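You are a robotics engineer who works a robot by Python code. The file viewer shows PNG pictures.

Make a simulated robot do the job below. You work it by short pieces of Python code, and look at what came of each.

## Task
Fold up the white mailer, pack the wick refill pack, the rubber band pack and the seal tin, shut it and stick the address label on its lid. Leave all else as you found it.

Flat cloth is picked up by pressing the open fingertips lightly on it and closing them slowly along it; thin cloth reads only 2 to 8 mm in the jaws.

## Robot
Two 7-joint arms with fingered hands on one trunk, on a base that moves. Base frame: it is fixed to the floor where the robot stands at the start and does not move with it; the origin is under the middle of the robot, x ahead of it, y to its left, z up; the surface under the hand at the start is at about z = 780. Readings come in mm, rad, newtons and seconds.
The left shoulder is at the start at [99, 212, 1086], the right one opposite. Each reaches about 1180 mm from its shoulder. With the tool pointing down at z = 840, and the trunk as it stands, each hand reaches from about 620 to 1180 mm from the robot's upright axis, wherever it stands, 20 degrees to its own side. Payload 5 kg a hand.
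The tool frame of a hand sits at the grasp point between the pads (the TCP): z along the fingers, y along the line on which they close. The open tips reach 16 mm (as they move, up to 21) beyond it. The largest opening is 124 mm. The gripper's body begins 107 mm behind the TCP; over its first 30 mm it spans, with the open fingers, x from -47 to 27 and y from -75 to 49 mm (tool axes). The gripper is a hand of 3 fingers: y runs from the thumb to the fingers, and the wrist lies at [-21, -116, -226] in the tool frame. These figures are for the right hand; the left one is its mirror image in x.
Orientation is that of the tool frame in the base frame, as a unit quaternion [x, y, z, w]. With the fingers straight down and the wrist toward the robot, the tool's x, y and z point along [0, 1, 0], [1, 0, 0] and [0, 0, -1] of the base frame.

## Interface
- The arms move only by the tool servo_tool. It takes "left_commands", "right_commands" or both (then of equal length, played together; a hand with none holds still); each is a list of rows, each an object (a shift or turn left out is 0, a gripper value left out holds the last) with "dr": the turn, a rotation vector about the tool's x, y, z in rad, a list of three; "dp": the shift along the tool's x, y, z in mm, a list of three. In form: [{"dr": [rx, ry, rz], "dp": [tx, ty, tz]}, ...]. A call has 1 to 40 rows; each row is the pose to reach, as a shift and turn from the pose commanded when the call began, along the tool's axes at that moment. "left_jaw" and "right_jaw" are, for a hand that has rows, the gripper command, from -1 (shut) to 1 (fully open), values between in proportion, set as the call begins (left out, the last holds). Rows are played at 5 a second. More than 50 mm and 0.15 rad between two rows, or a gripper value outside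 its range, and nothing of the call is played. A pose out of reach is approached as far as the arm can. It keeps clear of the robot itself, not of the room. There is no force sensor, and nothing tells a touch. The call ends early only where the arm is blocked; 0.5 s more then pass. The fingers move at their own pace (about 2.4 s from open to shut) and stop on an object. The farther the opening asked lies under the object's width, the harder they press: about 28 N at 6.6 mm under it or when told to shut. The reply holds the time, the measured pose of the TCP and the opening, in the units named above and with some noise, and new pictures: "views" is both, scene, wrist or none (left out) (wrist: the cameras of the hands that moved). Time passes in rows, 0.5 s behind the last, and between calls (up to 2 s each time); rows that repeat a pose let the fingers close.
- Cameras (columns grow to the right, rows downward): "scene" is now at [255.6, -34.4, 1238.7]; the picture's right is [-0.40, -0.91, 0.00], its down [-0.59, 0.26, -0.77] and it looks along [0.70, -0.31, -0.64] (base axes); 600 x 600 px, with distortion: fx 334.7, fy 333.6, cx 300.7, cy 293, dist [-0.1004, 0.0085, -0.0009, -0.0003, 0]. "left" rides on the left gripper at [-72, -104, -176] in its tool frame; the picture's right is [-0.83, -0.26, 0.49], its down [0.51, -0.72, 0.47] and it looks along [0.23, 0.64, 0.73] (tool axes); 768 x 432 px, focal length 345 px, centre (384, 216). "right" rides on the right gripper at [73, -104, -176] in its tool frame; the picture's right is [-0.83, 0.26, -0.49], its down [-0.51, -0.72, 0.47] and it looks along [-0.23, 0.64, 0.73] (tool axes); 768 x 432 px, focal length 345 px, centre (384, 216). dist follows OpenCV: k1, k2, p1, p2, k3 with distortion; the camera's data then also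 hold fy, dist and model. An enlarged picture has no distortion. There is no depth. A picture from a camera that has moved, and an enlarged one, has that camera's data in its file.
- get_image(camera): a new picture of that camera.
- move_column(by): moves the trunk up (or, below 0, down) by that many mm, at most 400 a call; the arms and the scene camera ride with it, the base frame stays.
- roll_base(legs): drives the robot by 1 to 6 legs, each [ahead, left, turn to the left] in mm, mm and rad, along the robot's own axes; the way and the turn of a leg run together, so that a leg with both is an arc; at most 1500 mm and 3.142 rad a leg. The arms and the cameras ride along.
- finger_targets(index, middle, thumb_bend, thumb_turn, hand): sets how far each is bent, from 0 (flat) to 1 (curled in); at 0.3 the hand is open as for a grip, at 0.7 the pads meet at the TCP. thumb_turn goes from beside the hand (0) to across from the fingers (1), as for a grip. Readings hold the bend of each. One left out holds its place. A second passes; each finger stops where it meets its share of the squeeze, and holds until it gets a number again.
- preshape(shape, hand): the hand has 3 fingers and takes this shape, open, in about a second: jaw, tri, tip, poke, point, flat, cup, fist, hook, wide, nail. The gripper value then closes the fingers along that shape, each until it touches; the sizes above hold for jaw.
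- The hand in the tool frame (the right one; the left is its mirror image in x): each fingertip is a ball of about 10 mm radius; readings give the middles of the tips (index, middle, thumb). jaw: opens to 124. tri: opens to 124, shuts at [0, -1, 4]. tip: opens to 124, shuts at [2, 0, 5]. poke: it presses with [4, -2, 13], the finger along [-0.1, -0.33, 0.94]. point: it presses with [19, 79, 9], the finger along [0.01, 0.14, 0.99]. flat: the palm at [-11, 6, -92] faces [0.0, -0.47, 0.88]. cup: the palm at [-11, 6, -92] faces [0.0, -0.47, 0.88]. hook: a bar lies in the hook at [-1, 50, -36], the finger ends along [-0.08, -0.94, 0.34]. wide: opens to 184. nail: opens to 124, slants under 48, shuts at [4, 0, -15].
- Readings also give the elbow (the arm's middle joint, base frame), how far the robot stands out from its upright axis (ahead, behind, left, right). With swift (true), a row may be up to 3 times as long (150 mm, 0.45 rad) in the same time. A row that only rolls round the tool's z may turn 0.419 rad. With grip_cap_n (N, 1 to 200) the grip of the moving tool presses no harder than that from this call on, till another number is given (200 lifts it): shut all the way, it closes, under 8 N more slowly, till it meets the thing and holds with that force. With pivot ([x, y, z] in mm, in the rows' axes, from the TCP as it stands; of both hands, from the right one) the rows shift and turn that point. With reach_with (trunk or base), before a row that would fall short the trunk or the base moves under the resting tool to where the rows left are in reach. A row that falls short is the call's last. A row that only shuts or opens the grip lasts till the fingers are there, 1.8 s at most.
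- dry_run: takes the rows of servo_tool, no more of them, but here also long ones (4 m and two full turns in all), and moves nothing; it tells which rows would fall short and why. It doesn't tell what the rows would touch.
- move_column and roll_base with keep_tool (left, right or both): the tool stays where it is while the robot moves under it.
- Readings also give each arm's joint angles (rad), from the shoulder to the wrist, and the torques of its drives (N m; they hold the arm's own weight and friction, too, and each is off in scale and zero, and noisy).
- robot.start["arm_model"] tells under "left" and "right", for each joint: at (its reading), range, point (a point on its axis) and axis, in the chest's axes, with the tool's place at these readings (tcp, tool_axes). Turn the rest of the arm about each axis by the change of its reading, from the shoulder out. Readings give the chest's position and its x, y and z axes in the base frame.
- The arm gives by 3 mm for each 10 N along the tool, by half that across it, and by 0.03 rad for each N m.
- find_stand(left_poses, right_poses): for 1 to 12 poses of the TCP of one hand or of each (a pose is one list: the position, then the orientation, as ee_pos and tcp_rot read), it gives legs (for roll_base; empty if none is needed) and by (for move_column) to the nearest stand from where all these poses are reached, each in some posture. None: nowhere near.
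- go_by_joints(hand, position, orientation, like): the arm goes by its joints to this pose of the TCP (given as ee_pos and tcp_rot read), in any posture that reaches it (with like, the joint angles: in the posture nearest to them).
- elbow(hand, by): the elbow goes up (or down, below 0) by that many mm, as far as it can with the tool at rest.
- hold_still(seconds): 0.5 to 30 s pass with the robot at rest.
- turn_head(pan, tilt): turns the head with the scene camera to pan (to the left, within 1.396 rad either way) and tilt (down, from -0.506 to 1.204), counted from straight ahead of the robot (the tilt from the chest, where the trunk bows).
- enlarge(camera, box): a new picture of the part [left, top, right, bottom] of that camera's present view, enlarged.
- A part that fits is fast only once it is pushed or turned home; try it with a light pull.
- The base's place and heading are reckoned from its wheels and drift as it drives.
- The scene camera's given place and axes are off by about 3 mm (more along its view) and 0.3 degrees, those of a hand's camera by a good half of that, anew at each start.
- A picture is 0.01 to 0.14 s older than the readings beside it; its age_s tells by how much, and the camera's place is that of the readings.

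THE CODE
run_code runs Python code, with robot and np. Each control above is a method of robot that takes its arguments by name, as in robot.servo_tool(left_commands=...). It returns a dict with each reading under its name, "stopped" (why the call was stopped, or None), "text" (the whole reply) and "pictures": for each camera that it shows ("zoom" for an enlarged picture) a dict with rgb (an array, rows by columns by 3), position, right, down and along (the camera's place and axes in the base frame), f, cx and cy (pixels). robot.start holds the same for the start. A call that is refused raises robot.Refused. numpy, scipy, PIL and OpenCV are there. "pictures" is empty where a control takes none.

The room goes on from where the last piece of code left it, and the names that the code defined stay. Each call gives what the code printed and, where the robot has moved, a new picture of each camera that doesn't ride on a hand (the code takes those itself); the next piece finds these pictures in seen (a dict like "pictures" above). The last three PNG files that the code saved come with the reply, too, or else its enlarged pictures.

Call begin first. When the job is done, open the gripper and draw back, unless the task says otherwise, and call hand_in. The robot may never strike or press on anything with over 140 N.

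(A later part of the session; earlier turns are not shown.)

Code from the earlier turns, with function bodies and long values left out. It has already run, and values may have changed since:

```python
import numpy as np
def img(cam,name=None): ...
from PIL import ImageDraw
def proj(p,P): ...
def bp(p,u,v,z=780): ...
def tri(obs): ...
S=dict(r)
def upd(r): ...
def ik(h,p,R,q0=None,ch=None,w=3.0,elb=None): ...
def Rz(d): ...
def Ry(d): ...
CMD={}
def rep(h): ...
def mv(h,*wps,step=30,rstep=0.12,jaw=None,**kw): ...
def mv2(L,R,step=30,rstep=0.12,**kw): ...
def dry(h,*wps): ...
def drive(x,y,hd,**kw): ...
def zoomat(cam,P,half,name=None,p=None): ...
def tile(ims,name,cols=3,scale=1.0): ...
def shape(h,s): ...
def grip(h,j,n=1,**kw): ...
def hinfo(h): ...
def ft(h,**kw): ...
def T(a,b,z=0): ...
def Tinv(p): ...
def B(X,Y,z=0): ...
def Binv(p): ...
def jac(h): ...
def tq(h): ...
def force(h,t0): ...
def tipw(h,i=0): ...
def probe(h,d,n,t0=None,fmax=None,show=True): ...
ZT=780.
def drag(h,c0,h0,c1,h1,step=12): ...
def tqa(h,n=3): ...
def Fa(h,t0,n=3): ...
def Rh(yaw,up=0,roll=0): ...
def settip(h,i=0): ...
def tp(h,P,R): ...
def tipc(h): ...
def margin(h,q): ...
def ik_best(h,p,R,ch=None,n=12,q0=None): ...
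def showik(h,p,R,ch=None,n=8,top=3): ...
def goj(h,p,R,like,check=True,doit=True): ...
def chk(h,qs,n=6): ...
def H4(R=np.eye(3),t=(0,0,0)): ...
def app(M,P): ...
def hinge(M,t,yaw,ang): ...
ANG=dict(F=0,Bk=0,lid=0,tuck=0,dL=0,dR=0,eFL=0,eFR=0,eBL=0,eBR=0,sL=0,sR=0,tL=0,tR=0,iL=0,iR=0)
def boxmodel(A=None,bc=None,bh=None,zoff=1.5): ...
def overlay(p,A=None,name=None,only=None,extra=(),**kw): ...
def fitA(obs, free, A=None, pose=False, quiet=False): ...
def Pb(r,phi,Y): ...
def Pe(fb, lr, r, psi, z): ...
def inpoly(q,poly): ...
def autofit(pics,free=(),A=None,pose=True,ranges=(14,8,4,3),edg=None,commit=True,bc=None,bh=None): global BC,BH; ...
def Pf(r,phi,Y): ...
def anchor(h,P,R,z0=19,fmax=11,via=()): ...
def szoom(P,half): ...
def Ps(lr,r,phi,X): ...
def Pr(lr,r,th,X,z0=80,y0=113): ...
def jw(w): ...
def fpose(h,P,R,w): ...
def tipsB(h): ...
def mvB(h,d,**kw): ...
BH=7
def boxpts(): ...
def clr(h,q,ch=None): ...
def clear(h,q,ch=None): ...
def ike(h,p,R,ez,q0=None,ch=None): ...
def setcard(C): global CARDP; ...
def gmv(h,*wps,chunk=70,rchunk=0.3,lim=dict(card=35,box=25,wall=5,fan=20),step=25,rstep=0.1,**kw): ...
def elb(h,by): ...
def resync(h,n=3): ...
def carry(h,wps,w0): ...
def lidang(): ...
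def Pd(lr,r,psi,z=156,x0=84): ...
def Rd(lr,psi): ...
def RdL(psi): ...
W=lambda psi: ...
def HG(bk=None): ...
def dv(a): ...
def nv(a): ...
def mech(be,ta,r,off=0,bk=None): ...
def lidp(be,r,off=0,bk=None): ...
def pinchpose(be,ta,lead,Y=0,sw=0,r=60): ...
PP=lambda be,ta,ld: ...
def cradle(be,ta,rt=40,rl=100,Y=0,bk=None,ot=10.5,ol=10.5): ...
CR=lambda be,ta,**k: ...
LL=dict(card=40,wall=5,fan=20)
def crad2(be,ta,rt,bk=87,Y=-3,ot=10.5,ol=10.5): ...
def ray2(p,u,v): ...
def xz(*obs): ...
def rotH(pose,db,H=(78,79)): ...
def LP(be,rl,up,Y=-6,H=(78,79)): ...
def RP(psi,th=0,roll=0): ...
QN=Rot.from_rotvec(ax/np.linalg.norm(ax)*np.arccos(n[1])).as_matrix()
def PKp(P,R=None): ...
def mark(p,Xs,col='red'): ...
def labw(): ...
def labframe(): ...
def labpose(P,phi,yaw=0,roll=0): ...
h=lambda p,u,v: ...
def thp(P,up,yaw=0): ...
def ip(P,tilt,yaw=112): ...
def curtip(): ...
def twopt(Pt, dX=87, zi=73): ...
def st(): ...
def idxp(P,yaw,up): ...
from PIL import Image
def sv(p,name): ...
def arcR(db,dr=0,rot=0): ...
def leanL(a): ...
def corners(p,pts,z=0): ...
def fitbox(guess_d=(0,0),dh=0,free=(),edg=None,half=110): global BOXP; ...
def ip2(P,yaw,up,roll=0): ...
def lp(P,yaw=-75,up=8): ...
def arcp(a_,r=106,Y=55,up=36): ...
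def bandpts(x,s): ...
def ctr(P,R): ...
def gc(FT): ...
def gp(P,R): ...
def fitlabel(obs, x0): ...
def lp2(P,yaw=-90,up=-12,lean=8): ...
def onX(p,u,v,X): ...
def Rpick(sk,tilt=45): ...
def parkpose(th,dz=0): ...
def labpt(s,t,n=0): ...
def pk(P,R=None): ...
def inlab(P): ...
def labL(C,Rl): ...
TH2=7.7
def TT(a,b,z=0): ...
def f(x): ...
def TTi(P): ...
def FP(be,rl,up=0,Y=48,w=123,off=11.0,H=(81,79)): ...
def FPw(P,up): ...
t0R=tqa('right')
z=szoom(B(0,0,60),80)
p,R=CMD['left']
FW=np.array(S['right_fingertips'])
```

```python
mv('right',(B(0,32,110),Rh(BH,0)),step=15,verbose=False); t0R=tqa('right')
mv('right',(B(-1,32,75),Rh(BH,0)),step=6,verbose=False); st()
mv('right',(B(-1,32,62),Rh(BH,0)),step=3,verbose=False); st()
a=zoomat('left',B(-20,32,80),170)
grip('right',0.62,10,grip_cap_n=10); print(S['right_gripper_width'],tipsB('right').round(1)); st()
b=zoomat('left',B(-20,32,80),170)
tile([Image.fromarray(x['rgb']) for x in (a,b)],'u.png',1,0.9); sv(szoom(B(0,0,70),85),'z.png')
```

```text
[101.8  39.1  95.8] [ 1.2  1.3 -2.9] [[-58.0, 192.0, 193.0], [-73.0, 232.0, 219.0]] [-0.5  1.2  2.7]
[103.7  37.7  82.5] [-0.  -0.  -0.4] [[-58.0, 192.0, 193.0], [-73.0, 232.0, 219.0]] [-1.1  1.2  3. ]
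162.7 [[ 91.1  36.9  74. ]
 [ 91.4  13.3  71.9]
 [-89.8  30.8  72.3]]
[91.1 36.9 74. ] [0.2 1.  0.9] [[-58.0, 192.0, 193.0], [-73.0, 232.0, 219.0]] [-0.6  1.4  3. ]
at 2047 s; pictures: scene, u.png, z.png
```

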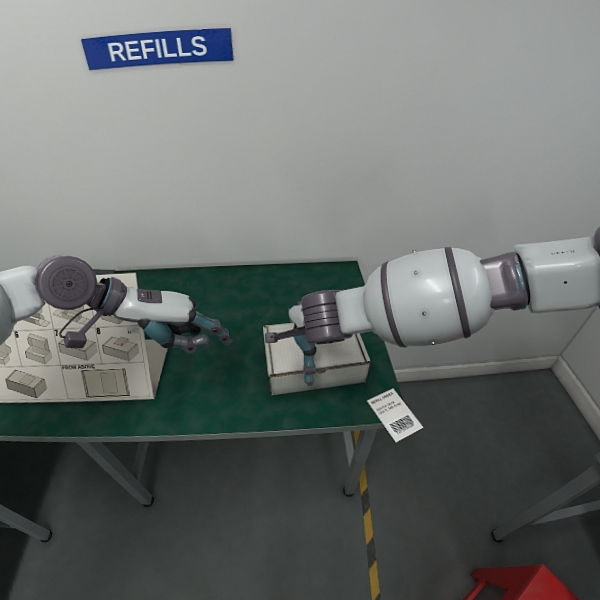

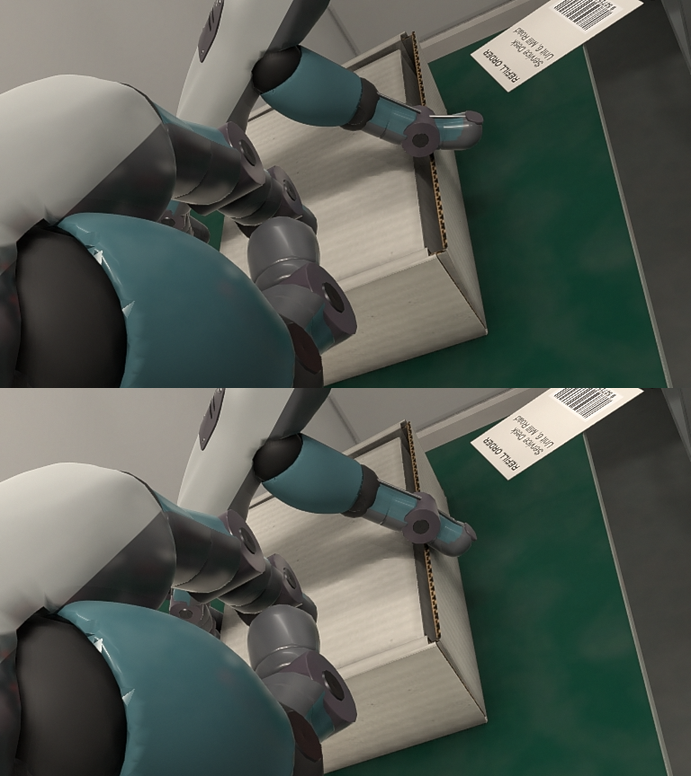

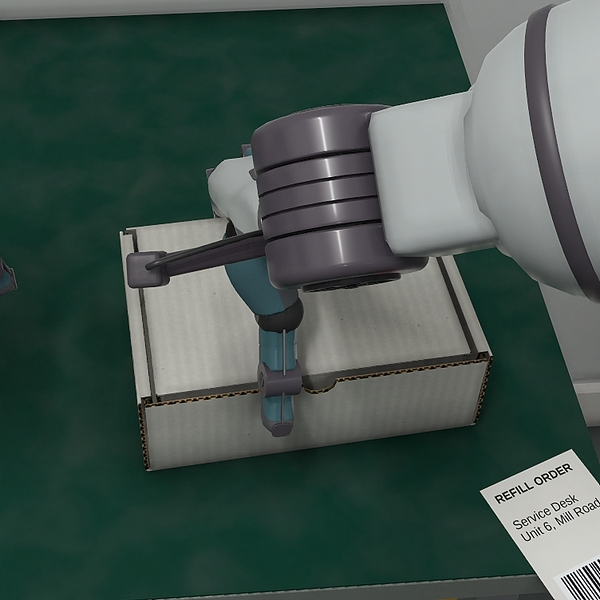

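```python
grip('right',0.5,6,grip_cap_n=15); print(S['right_gripper_width'],tipsB('right').round(1)); st()
b=zoomat('left',B(-20,32,80),170)
grip('right',1,6,grip_cap_n=200)
mv('right',(B(-1,32,120),Rh(BH,0)),(B(-10,20,190),Rh(BH,0)),step=12,verbose=False)
shape('right','jaw'); grip('right',jw(88),3)
gmv('right',(B(-60,-80,220),Rh(BH+40,0)),(B(-100,-200,200),Rh(BH+85,0)),lim=LL)
z=szoom(B(0,0,60),80); c=zoomat('left',B(-20,32,80),170)
autofit([z],free=['lid','Bk','F'],edg={'front':[0,1,2,3],'sL':[0,1,2,3],'sR':[1],'lid':[0,1,2,3]},ranges=(6,4,3),pose=True)
tile([Image.fromarray(x['rgb']) for x in (b,c)],'u.png',1,0.9); sv(z,'z.png'); sv(img('right'),'r.png')
```

```text
150.8 [[ 85.4  37.4  70.9]
 [ 85.   12.9  69.1]
 [-82.2  29.4  69.6]]
[85.4 37.4 70.9] [2.9 0.9 2.3] [[-58.0, 192.0, 193.0], [-74.0, 232.0, 219.0]] [-0.9  2.2  3.9]
right pos [ 609.6 -871.6  979.8] err [ 3.3 -1.6 -0.2] rerr [ 4. -2. -0.] w 87.7 clr card 536 fing, box 127 fing, fan 169 upper, wall 449 wrist, table 238 thumb q [2.05, 1.04, -1.94, 1.74, 2.22, -0.99, -1.23]
elbow [310.6, -1248.9, 1324.5]
fit {'lid': 90.1, 'Bk': 90.7, 'F': 86.5} [ 658.7 -652.5   13.1] n 244 med 0.49
at 2063 s; pictures: scene, u.png, z.png, r.png
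```

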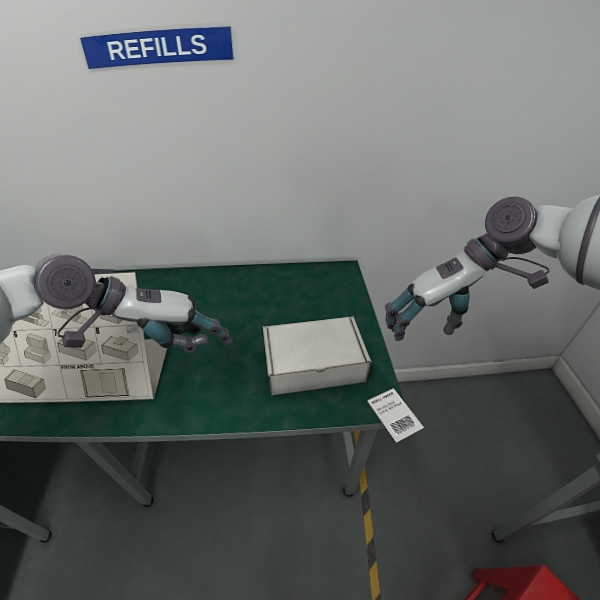

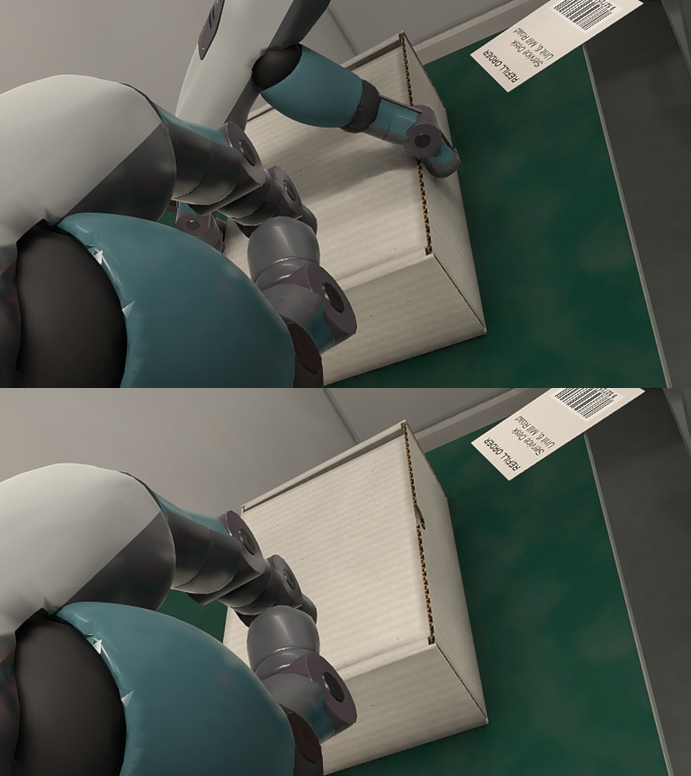

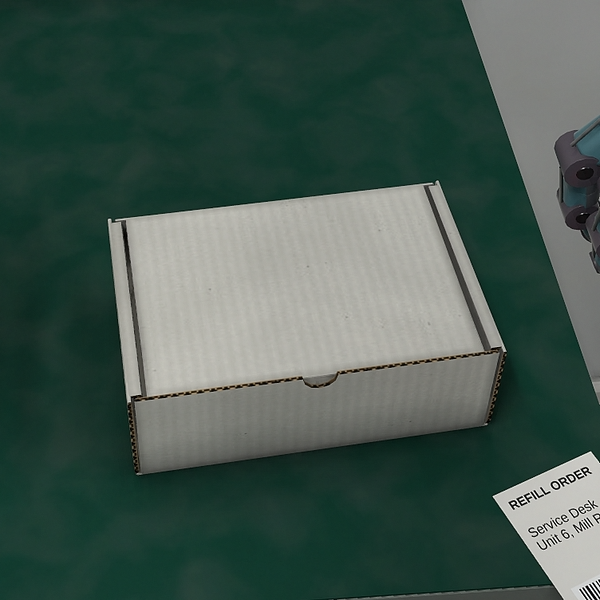

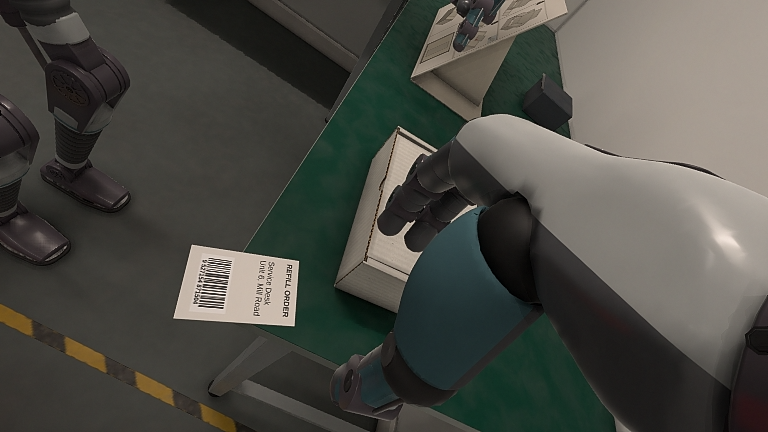

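```python
ANG.update(F=90,Bk=90,lid=90,tuck=88); BOXP=boxpts()
LH=TH2+21.6; LCW=TT(20.6,29.6,0.3)
RG=Rh(LH+90,0)
upd(robot.hold_still(seconds=0.5)); FT=np.array(S['right_fingertips']); print(FT,S['right_gripper_width'])
GC=np.array([0,-0.5,4.6])
def lw(x,y,z=0): return LCW+Rz(LH)@np.array([x,y,z],float)
q,e=ik('right',*gp(lw(-38,0,0),RG),w=1); print(q.round(2),e,clear('right',q))
gmv('right',gp(lw(-38,0,120),RG),gp(lw(-38,0,45),RG),lim=LL,step=15)
pr=img('right'); sv(pr,'r.png'); zs=szoom(lw(-10,0,15),55); sv(zs,'z.png')
```

```text
[[  8.2  53.6   4.6]
 [-16.6  54.    5.2]
 [  0.4 -53.9   4.4]] 87.7
[ 1.8  1.  -2.   1.8  2.1 -0.9 -1.6] 0.002027490552410591 card 513 fing, box 90 palm, fan 125 upper, wall 520 fore, table 42 thumb
right pos [ 499.6 -861.4  828.8] err [ 4.3 -1.1 -1.1] rerr [ 1. -2. -2.] w 87.7 clr card 520 fing, box 108 palm, fan 131 upper, wall 516 fore, table 87 thumb q [1.83, 1.02, -2.01, 1.83, 2.12, -0.94, -1.56]
elbow [312.4, -1242.3, 1268.7]
at 2069 s; pictures: scene, r.png, z.png
```

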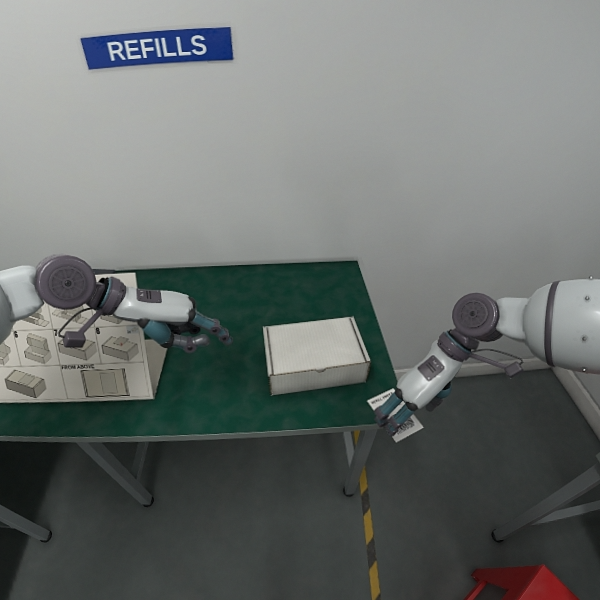

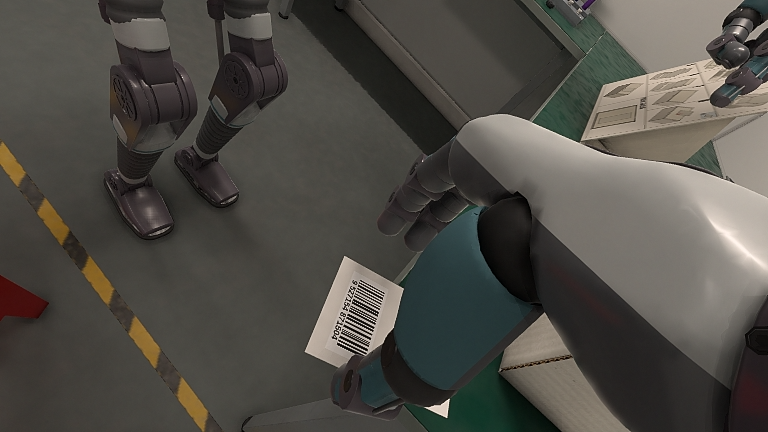

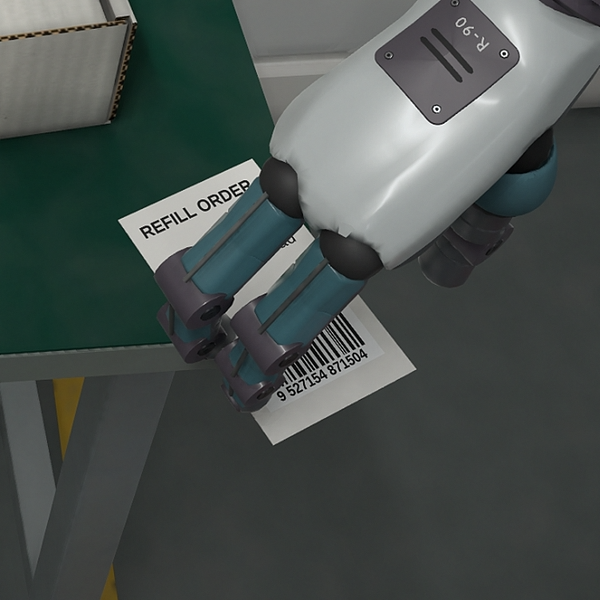

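```python
def lwi(P): return Rz(-LH)@(np.array(P)-LCW)
zr=robot.enlarge(camera='right',box=[220,190,640,426])['pictures']['zoom']
im=Image.fromarray(zr['rgb']); dr=ImageDraw.Draw(im)
for X in [tipw('right',i) for i in range(3)]+[lw(x,y) for x in(-57,57) for y in (-38,38)]:
    u,v=proj(zr,X); dr.ellipse([u-3,v-3,u+3,v+3],outline=(0,255,0))
im.save('r.png')
for n,uv in [('FL',(345,256)),('FR',(305,351)),('BR',(447,418))]: print(n,lwi(bp(pr,*uv,ZT+0.6)).round(1))
print([lwi(tipw('right',i)).round(1) for i in range(3)])
```

```text
FL [-55.7  35.4   0.3]
FR [-55.9 -40.6   0.3]
BR [ 58.8 -40.8   0.3]
[array([-42.9,  51. ,  43.9]), array([-18.1,  51.4,  43.3]), array([-35.3, -56.5,  44.1])]
at 2069 s; pictures: r.png
```

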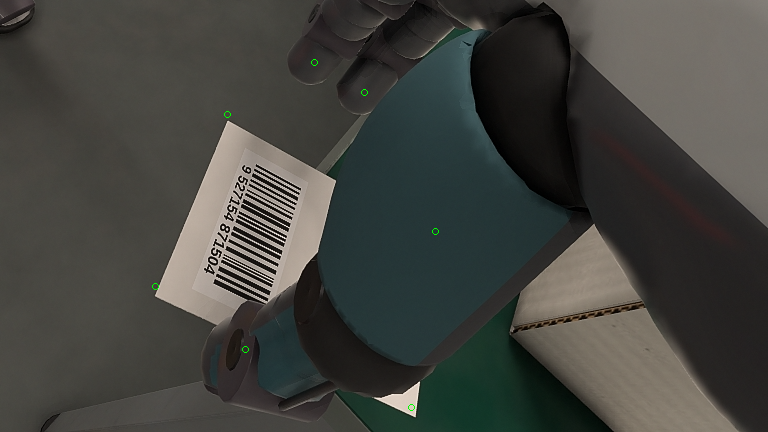

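```python
mv('right',gp(lw(-40,0,15),RG),gp(lw(-40,0,-0.5),RG),step=5,verbose=False)
print([lwi(tipw('right',i)).round(1) for i in range(3)])
def rz(): return Image.fromarray(robot.enlarge(camera='right',box=[250,180,520,400])['pictures']['zoom']['rgb'])
ims=[rz()]
grip('right',jw(81),4,grip_cap_n=8); print(S['right_gripper_width'],S['right_fingertips']); ims.append(rz())
grip('right',jw(77),4); print(S['right_gripper_width'],S['right_fingertips']); ims.append(rz())
tile(ims,'t.png',2,0.7); sv(szoom(lw(-20,0,10),45),'z.png')
```

```text
[array([-46.3,  52.9,  -1.1]), array([-21.5,  53.3,  -1.7]), array([-38.7, -54.6,  -0.9])]
80.9 [[8.5, 50.2, 5.0], [-16.4, 50.8, 5.1], [-0.2, -50.7, 4.1]]
77.3 [[7.7, 48.0, 4.7], [-16.1, 48.9, 5.2], [0.3, -49.9, 3.1]]
at 2074 s; pictures: scene, t.png, z.png
```

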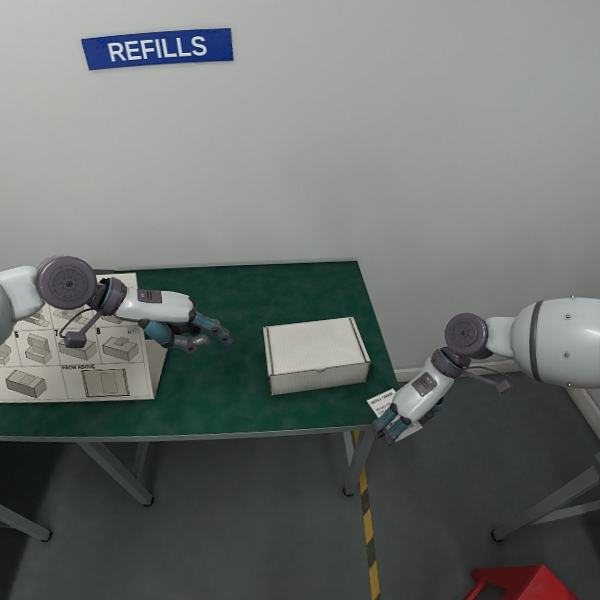

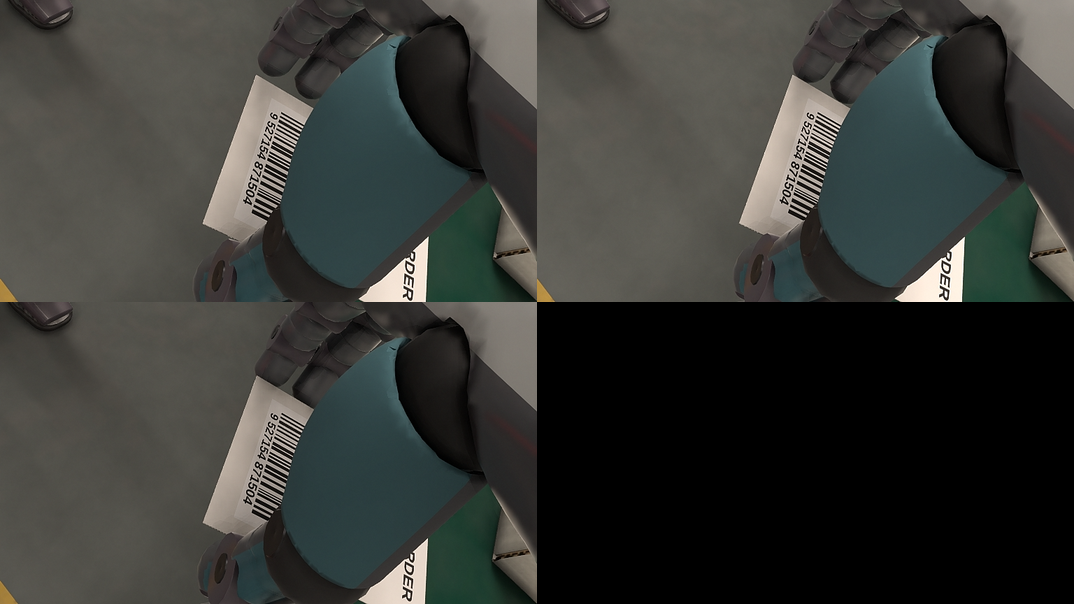

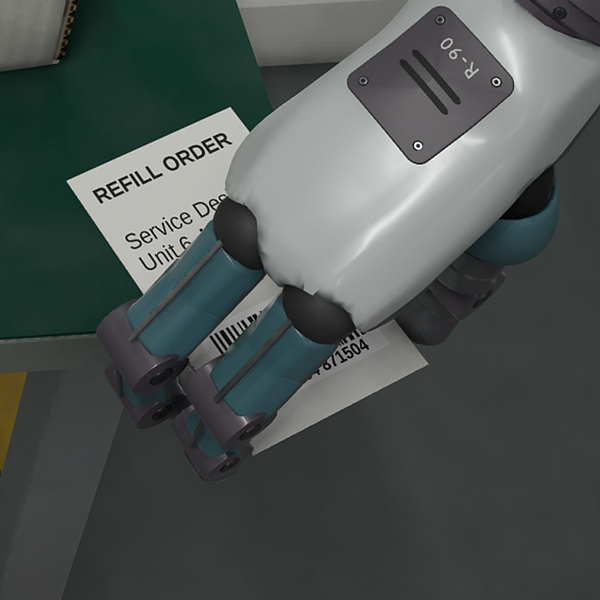

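```python
def rz2(): return Image.fromarray(robot.enlarge(camera='right',box=[320,195,450,275])['pictures']['zoom']['rgb'])
ims=[rz2()]
grip('right',jw(73),4); print(S['right_gripper_width'],S['right_fingertips']); ims.append(rz2())
a=szoom(lw(-10,0,10),45)
mv('right',gp(lw(-40,0,3.5),RG),step=1.5,verbose=False); ims.append(rz2()); print(S['right_gripper_width'])
b=szoom(lw(-10,0,10),45)
tile(ims,'t.png',2,0.7); tile([Image.fromarray(x['rgb']) for x in (a,b)],'u.png',2,0.9)
```

```text
72.7 [[7.6, 46.0, 5.3], [-15.6, 45.8, 4.7], [-0.1, -47.8, 4.7]]
72.8
at 2076 s; pictures: scene, t.png, u.png
```

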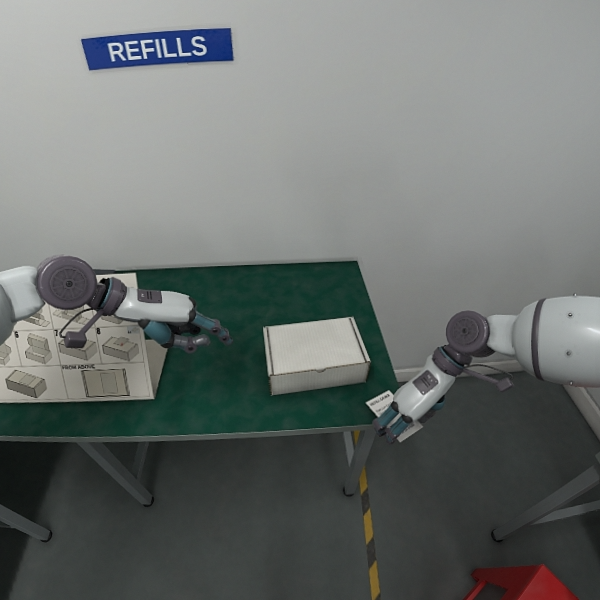

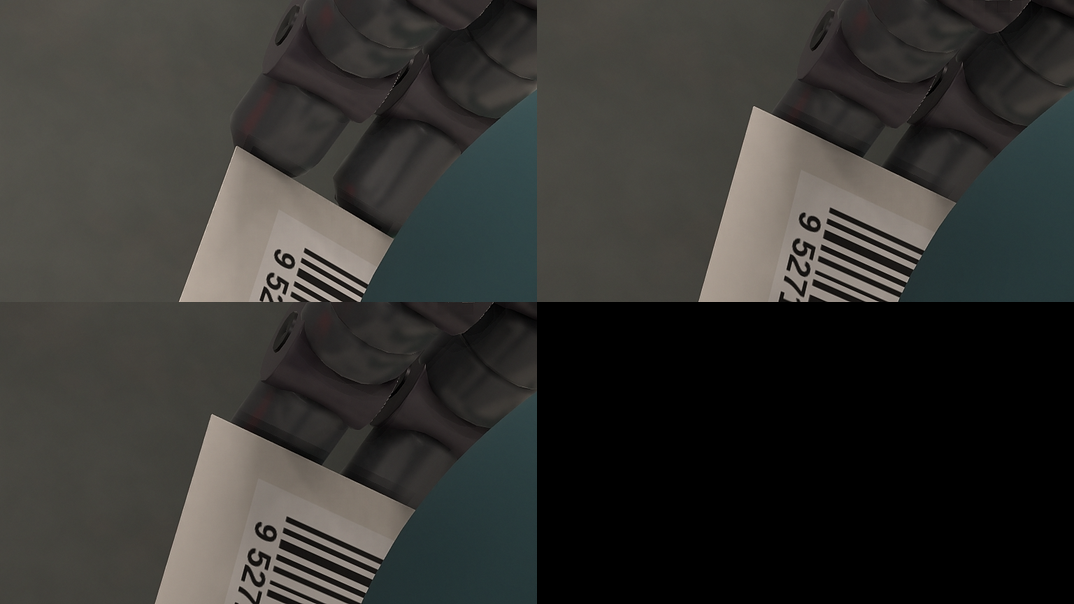

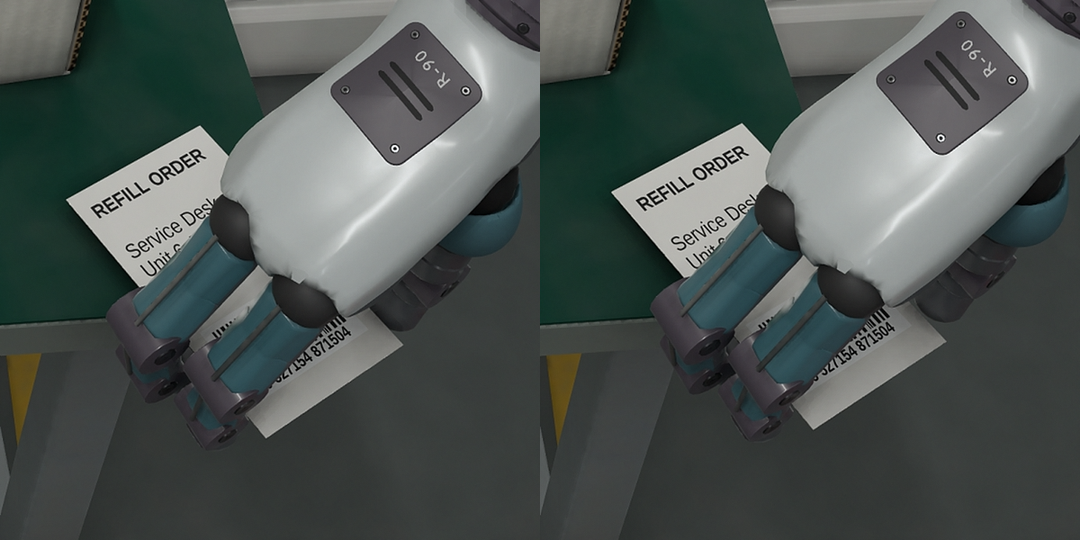

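```python
zs=szoom(lw(-5,0,5),38); sv(zs,'z.png')
zr=robot.enlarge(camera='right',box=[250,185,560,380])['pictures']['zoom']; sv(zr,'r.png')
zl=zoomat('left',lw(-10,0,5),90); sv(zl,'l.png')
print([lwi(tipw('right',i)).round(1) for i in range(3)])
```

```text
[array([-45.8,  44.7,   2.7]), array([-22.6,  44.4,   3.3]), array([-38.3, -49.1,   3.3])]
at 2076 s; pictures: z.png, r.png, l.png
```

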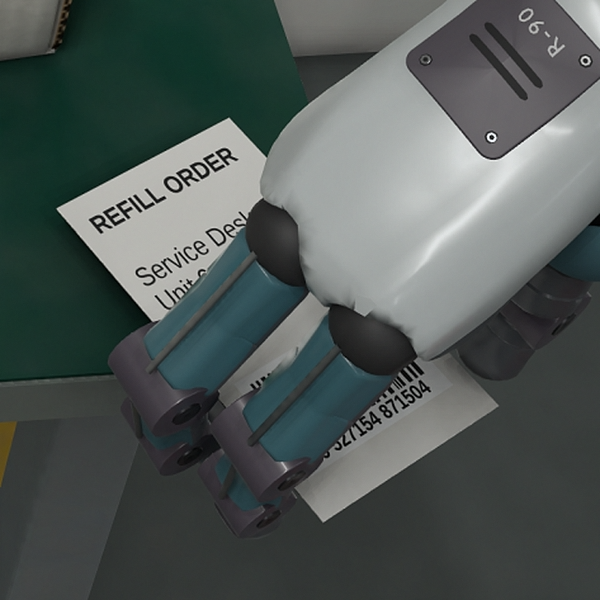

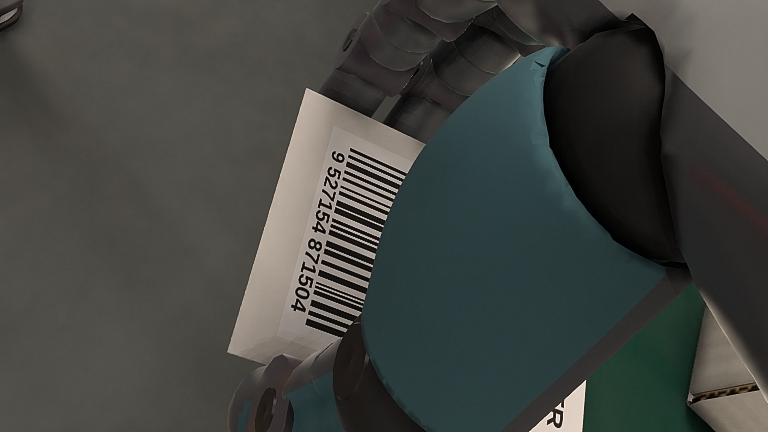

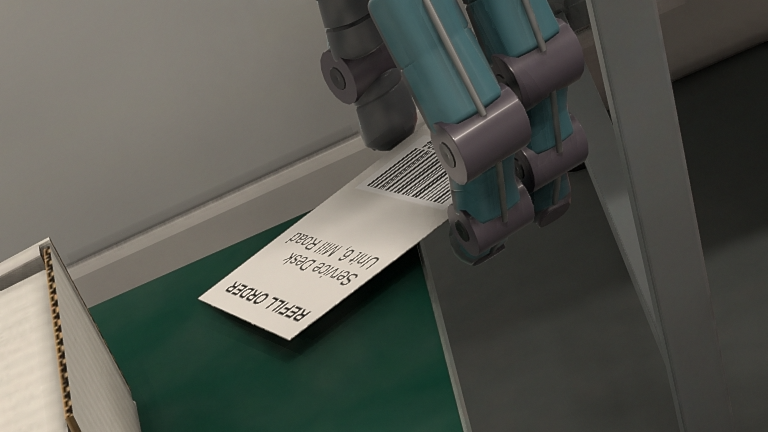

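```python
for n,o in [('BL',[(zs,57,208),(zl,290,340)]),('BR',[(zs,230,118),(zl,198,299)]),('FR',[(zs,498,406),(zr,228,352)]),('FL',[(zs,324,522),(zr,306,88)])]:
    X,r=tri(o); print(n,lwi(X).round(1),TTi(X).round(1),r)
im=Image.fromarray(zl['rgb']); dr=ImageDraw.Draw(im)
for X in [tipw('right',i) for i in range(3)]:
    u,v=proj(zl,X); dr.ellipse([u-3,v-3,u+3,v+3],outline=(0,255,0))
im.save('l.png')
```

```text
BL [48.8 48.  14.7] [48.3 92.2 15. ] [1.7 1.7]
BR [ 57.5 -26.5   2.7] [83.9 26.2  3. ] [2.4 2.4]
FR [-53.8 -40.8  -3.6] [-14.4 -28.1  -3.3] [1.1 1.1]
FL [-63.2  34.1  10.1] [-50.7  38.   10.4] [0.8 0.8]
at 2076 s; pictures: l.png
```

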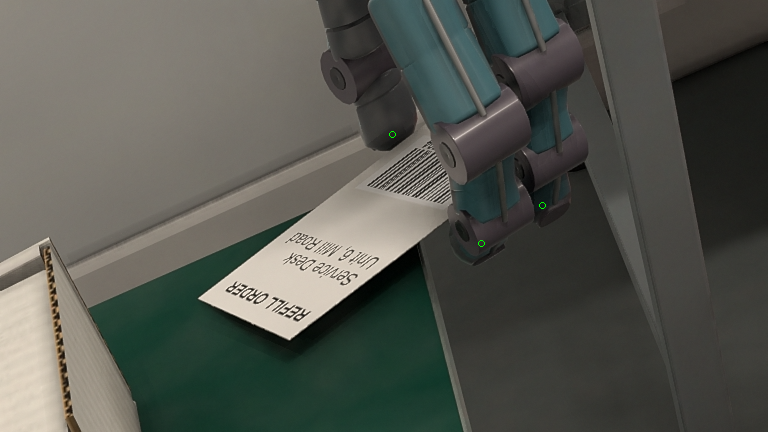

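```python
def lz(): return Image.fromarray(zoomat('left',lw(-10,0,5),90)['rgb'])
mv('right',gp(lw(-35,0,3.5),RG),step=1.5,verbose=False); ims=[lz()]
grip('right',jw(77),4); ims.append(lz())
grip('right',jw(90),5); ims.append(lz()); print(S['right_gripper_width'])
tile(ims,'t.png',2,0.7); zs=szoom(lw(-5,0,5),45); sv(zs,'z.png')
```

```text
89.7
at 2080 s; pictures: scene, t.png, z.png
```

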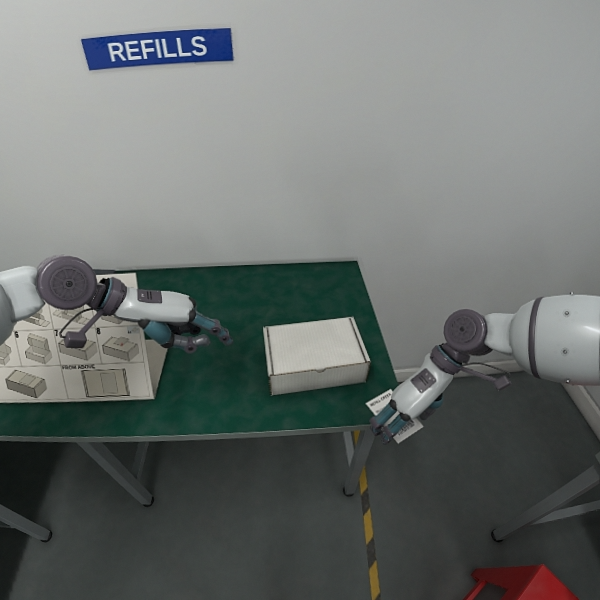

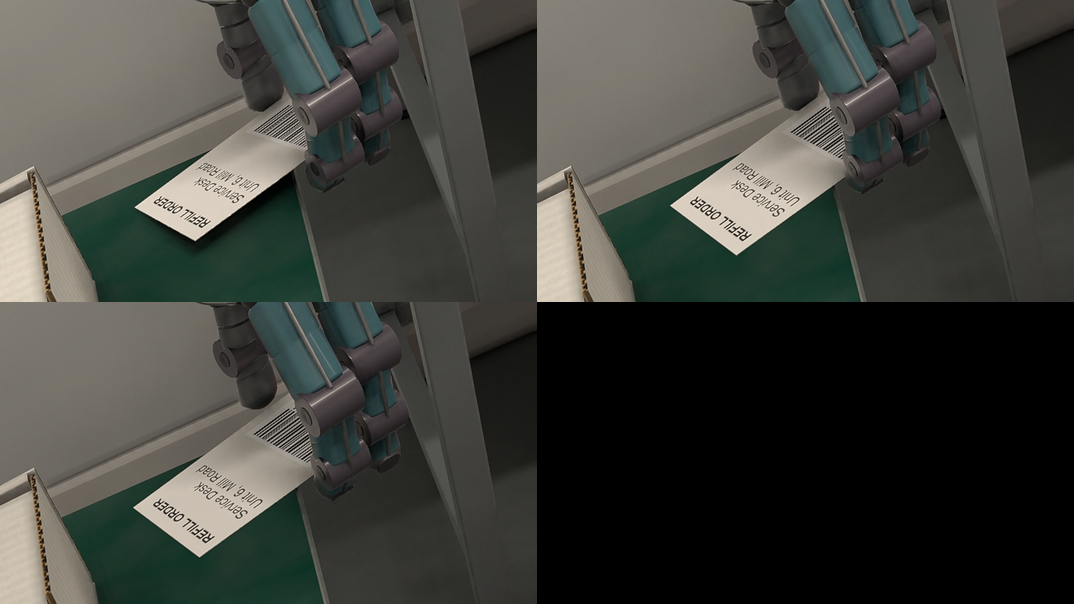

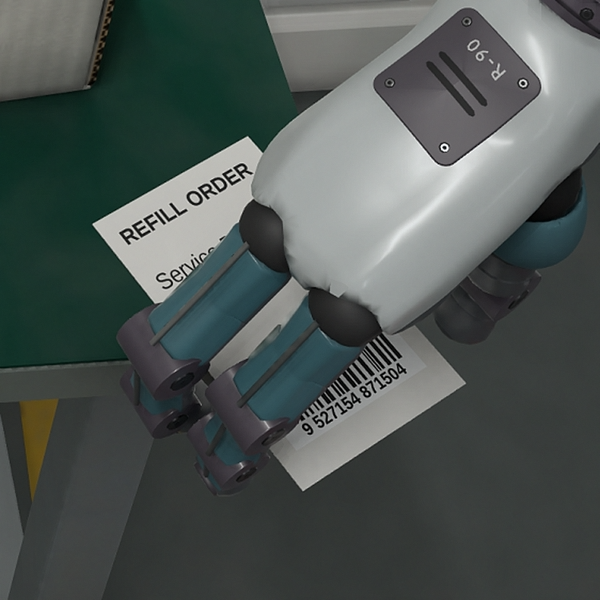

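```python
mv('right',gp(lw(-35,0,25),RG),gp(lw(-35,0,70),RG),step=6,verbose=False)
gmv('right',gp(lw(-10,-110,150),Rh(LH+75,0)),lim=LL)
zs=szoom(lw(0,0,0),45); sv(zs,'z.png'); pr=img('right'); sv(pr,'r.png')
def corners_of(p,approx,zz):
    import cv2
    g=p['rgb'].mean(2); uv=proj(p,approx.mean(0)); m=(g>0.72*g[int(uv[1])-30:int(uv[1])+30,int(uv[0])-30:int(uv[0])+30].max()).astype(np.uint8)
    m=cv2.morphologyEx(m,cv2.MORPH_CLOSE,np.ones((9,9),np.uint8))
    cs,_=cv2.findContours(m,cv2.RETR_EXTERNAL,cv2.CHAIN_APPROX_NONE); c=[k for k in cs if cv2.pointPolygonTest(k,(float(uv[0]),float(uv[1])),False)>0][0][:,0]
    W=np.array([bp(p,u,v,zz) for u,v in c]); (cx,cy),(w,h),ang=cv2.minAreaRect(W[:,:2].astype(np.float32))
    if w<h: w,h,ang=h,w,ang+90
    return np.array([cx,cy,zz]),w,h,(ang+90)%180-90
C_,w_,h_,ang_=corners_of(zs,np.array([lw(0,0)]),ZT+0.6); print(TTi(C_).round(1),w_,h_,ang_)
```

```text
right pos [ 575.3 -941.9  936. ] err [1.7 0.5 1.1] rerr [ 6. -1.  5.] w 89.7 clr card 603 fing, box 161 fing, fan 142 upper, wall 483 fore, table 192 thumb q [1.97, 1.14, -1.95, 1.73, 2.23, -1.07, -1.46]
elbow [269.7, -1278.2, 1304.7]
[18.3 30.9  0.6] 113.53254699707031 75.48881530761719 33.607547760009766
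at 2085 s; pictures: scene, z.png, r.png
```

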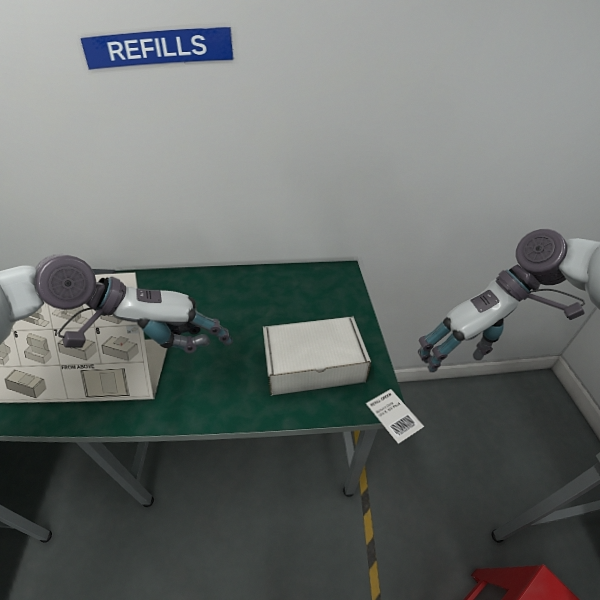

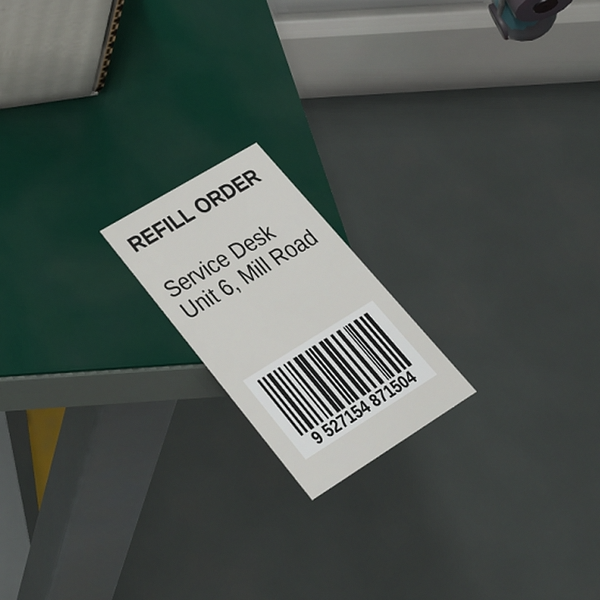

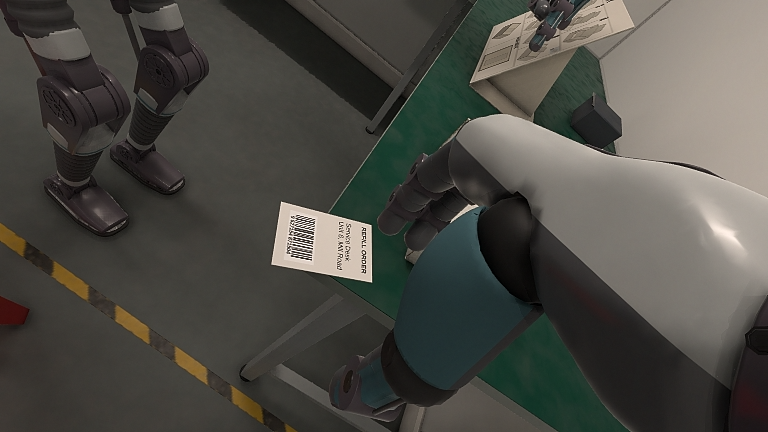

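```python
LCW=C_.copy(); LCW[2]=ZT+0.3; LH=ang_
def Rhand(head_label,skew,phi,extra=0): return Rz(head_label)@Ry(phi+extra)@RP(skew)@QN
for sk in [0,-20,-35]:
    print('skew',sk)
    R1=Rhand(LH,sk,0); showik('left',lw(-50,10,0),R1,n=10,top=2)
    R2=Rhand(BH,sk,15); showik('left',B(-48,-11,106),R2,n=10,top=2)
    R3=Rhand(BH,sk,15,30); showik('left',B(-70,-11,96),R3,n=10,top=2)
```

```text
skew 0
   [0.7, -0.17, -1.28, 1.52, -0.55, -1.76, -1.35] e 0 m 0.23 elbow [ 159.2 -551.1  871.3] card 394 upper, box 185 thumb, fan 343 fore, wall 683 thumb, table -67 fing
   [0.43, -0.29, -1.01, 1.52, 2.26, 1.56, 1.56] e 0 m 0.11 elbow [  47.9 -609.7  859.3] card 515 upper, box 185 thumb, fan 343 fore, wall 683 thumb, table -67 fing
   [1.55, 0.4, -1.67, 1.95, 0.59, -1.43, -1.19] e 0 m 0.57 elbow [ 396.9 -266.3 1137.8] card 215 upper, box 26 fing, fan 604 fore, wall 503 thumb, table 59 fing
   [1.67, 0.38, -1.8, 1.95, -2.49, 1.36, 2.05] e 0 m 0.37 elbow [ 415.8 -272.9 1184.1] card 223 upper, box 26 fing, fan 604 fore, wall 503 thumb, table 59 fing
   [1.66, 0.41, -1.64, 1.79, 1.27, -1.31, -1.4] e 0 m 0.70 elbow [ 411.6 -262.4 1185.1] card 225 fore, box 56 fing, fan 629 palm, wall 484 thumb, table 94 fing
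   [1.71, 0.4, -1.69, 1.79, -1.84, 1.26, 1.76] e 0 m 0.73 elbow [ 417.3 -263.8 1204.3] card 230 fore, box 56 fing, fan 629 palm, wall 484 thumb, table 94 fing
skew -20
   [0.58, -0.05, -1.22, 1.71, -0.56, -1.51, -1.67] e 0 m 0.35 elbow [ 108.7 -497.2  845.5] card 403 upper, box 180 thumb, fan 412 fore, wall 683 thumb, table -67 fing
   [0.35, -0.16, -1.0, 1.71, 2.4, 1.34, 1.25] e 0 m 0.24 elbow [  11.8 -553.8  839.5] card 514 upper, box 180 thumb, fan 411 fore, wall 683 thumb, table -67 fing
   [1.4, 0.56, -1.5, 2.02, 0.58, -1.19, -1.61] e 0 m 0.49 elbow [ 338.7 -201.7 1093.9] card 224 fore, box 25 fing, fan 661 palm, wall 496 thumb, table 59 fing
   [1.46, 0.56, -1.57, 2.02, -2.55, 1.16, 1.58] e 0 m 0.32 elbow [ 349.9 -200.4 1115.3] card 224 fore, box 25 fing, fan 661 palm, wall 496 thumb, table 59 fing
   [1.51, 0.55, -1.48, 1.86, 1.29, -1.16, -1.77] e 0 m 0.66 elbow [ 363.6 -204.  1138.6] card 197 fore, box 56 fing, fan 661 fing, wall 480 thumb, table 93 fing
   [1.57, 0.55, -1.55, 1.86, -1.82, 1.11, 1.38] e 0 m 0.66 elbow [ 370.6 -202.5 1157.9] card 198 fore, box 56 fing, fan 661 fing, wall 480 thumb, table 93 fing
skew -35
   [0.69, 0.1, -1.32, 1.83, -0.36, -1.4, -1.75] e 0 m 0.50 elbow [ 152.6 -424.4  857.4] card 335 upper, box 173 thumb, fan 460 wrist, wall 679 thumb, table -67 fing
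   [0.33, -0.07, -0.97, 1.83, 2.58, 1.2, 0.99] e 0 m 0.28 elbow [  -3.3 -511.   831.3] card 487 fore, box 173 thumb, fan 460 wrist, wall 679 thumb, table -67 fing
   [1.41, 0.65, -1.51, 2.02, 0.73, -0.94, -1.9] e 0 m 0.49 elbow [ 318.3 -162.5 1110.8] card 208 fore, box 18 fing, fan 691 palm, wall 488 thumb, table 57 fing
   [1.28, 0.64, -1.36, 2.02, -2.41, 1.01, 1.14] e 0 m 0.45 elbow [ 296.3 -169.  1069.8] card 208 fore, box 18 fing, fan 691 palm, wall 488 thumb, table 57 fing
   [1.46, 0.63, -1.44, 1.85, -1.69, 1.02, 1.02] e 0 m 0.67 elbow [ 335.1 -172.4 1126.5] card 176 fore, box 49 fing, fan 682 fing, wall 473 cam, table 88 fing
   [1.41, 0.62, -1.37, 1.85, 1.42, -1.06, -2.13] e 0 m 0.66 elbow [ 327.9 -175.5 1108.9] card 175 fore, box 49 fing, fan 682 fing, wall 473 cam, table 88 fing
at 2085 s; pictures: none, as the robot has not moved
```

```python
SK=-22
gmv('right',gp(lw(30,-190,150),Rh(LH+65,5)),lim=LL)
p,R=CMD['left']; gmv('left',(p+Rz(BH)@np.array([-40,-60,90]),R),lim=LL)
shape('left','tip'); grip('left',jw(18),8,grip_cap_n=12); print(S['left_fingertips'],S['left_gripper_width'])
Rm=Rhand(BH,SK,35)
goj('left',B(-130,0,220),Rm,[1.5,0.6,-1.5,2.1,1.0,-1.2,-1.6],doit=False)
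```

```text
right pos [ 661.2 -983.1  934. ] err [ 4.9 -0.5 -0.9] rerr [5. 4. 0.] w 89.7 clr card 651 fing, box 194 fing, fan 140 upper, wall 417 wrist, table 186 thumb q [1.88, 1.06, -1.86, 1.42, 2.39, -1.15, -1.6]
elbow [304.6, -1255.7, 1287.0]
left pos [ 514.2 -472.2 1053.2] err [-0.2 -0.7 -0. ] rerr [-1. -0.  0.] w 119.2 clr card 225 wrist, box 246 fing, fan 837 fing, wall 507 palm, table 303 thumb q [1.8, 1.19, -1.55, 2.17, 1.66, -0.75, -0.25]
elbow [168.8, -6.5, 1284.1]
[[-1.8, 19.9, 5.0], [13.5, -4.5, -57.2], [0.7, -20.3, 3.7]] 17.8
target [1.6, 0.61, -1.42, 2.18, 1.17, -1.29, -1.56] 0.0
0.0 [ 515.3 -471.6 1052.8] card 223 palm, box 245 fing, fan 839 fing, wall 506 palm, table 302 thumb
0.17 [ 517.  -497.5 1030.5] card 230 thumb, box 216 fing, fan 793 fing, wall 518 wrist, table 285 thumb
0.33 [ 521.3 -525.7 1013.8] card 244 thumb, box 196 fing, fan 755 fing, wall 525 wrist, table 266 fing
0.5 [ 526.6 -558.  1002.8] card 257 fore, box 185 fing, fan 722 fing, wall 536 wrist, table 243 fing
0.67 [ 531.3 -595.1  997.1] card 257 fore, box 179 fing, fan 693 fing, wall 538 thumb, table 225 fing
0.83 [ 533.6 -636.7  996.3] card 260 fore, box 176 fing, fan 667 fing, wall 542 thumb, table 211 fing
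1.0 [ 532.1 -682.  1000. ] card 255 upper, box 178 fing, fan 641 fing, wall 553 thumb, table 203 fing
at 2093 s; pictures: scene
```

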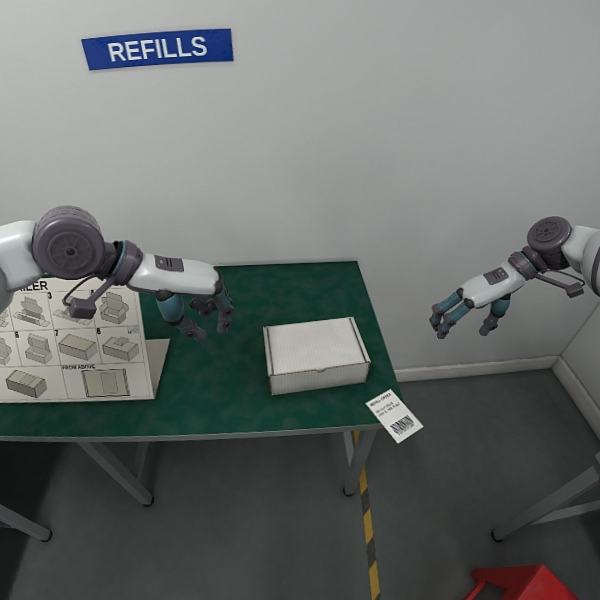

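```python
goj('left',B(-130,0,220),Rm,[1.5,0.6,-1.5,2.1,1.0,-1.2,-1.6],check=False)
grip('left',-1,6,grip_cap_n=12); FS=np.array(S['left_fingertips']); print(FS,S['left_bend'])
IDX=np.array([-3.9,5.0,5.1])
def ixp(P,R): return (np.array(P,float)-R@IDX,R)
gmv('left',ixp(B(-80,-15,150),Rhand(BH,SK,25)),ixp(B(-66,-15,112),Rhand(BH,SK,25)),lim=LL,step=12)
# right camera to look from the right side, low
def campose(h,campos,target,px=(190,216),upv=(0,0,1)):
    cam={'right':([73,-104,-176],[-0.83,0.26,-0.49],[-0.51,-0.72,0.47],[-0.23,0.64,0.73])}[h]
    c,r,d,a=[np.array(x,float) for x in cam]; v=a+r*(px[0]-384)/345+d*(px[1]-216)/345; v/=np.linalg.norm(v)
    w=np.array(target)-campos; w/=np.linalg.norm(w); return c,v,w
for yaw,up in [(50,25),(45,35),(40,30)]:
    R=Rh(BH+yaw,up); cp=B(-75,-330,135); p=cp-R@np.array([73,-104,-176]); 
    t=R.T@(B(-60,-15,85)-cp); r_,d_,a_=np.array([-0.83,0.26,-0.49]),np.array([-0.51,-0.72,0.47]),np.array([-0.23,0.64,0.73])
    q,e=ik('right',p,R,w=1); print(yaw,up,'px',round(384+345*t@r_/(t@a_)),round(216+345*t@d_/(t@a_)),Binv(p).round(0),round(e,1),clear('right',q))
```

```text
target [1.6, 0.61, -1.42, 2.18, 1.17, -1.29, -1.56] 0.0
None
left pos [ 532.1 -682.9  999.3] err [ 0.  -0.9 -0.7] rerr [4. 3. 0.] w 17.8 clr card 253 upper, box 178 fing, fan 639 fing, wall 552 thumb, table 203 fing q [1.58, 0.6, -1.4, 2.17, 1.17, -1.3, -1.57]
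[[ -4.    5.4   5.9]
 [ 13.2  -4.2 -60.6]
 [  1.6  -7.3   3.7]] [0.69, 0.95, 0.7, 1.0]
left pos [ 595.5 -684.6  899.8] err [-0.7 -1.3 -0.1] rerr [3. 2. 2.] w 0.1 clr card 226 fore, box 55 fing, fan 653 palm, wall 502 thumb, table 87 fing q [1.47, 0.56, -1.51, 2.02, 0.85, -1.16, -1.64]
elbow [353.5, -198.7, 1127.0]
50 25 px 73 -88 [  89. -248.   19.] 0.0 card 601 fing, box 97 fing, fan 130 upper, wall 292 fing, table 28 thumb
45 35 px -30 -54 [ 108. -250.   50.] 0.0 card 613 fing, box 121 fing, fan 116 upper, wall 283 fing, table 46 thumb
40 30 px -103 -137 [ 108. -271.   35.] 0.0 card 631 fing, box 132 fing, fan 113 upper, wall 276 fing, table 37 thumb
at 2103 s; pictures: scene
```

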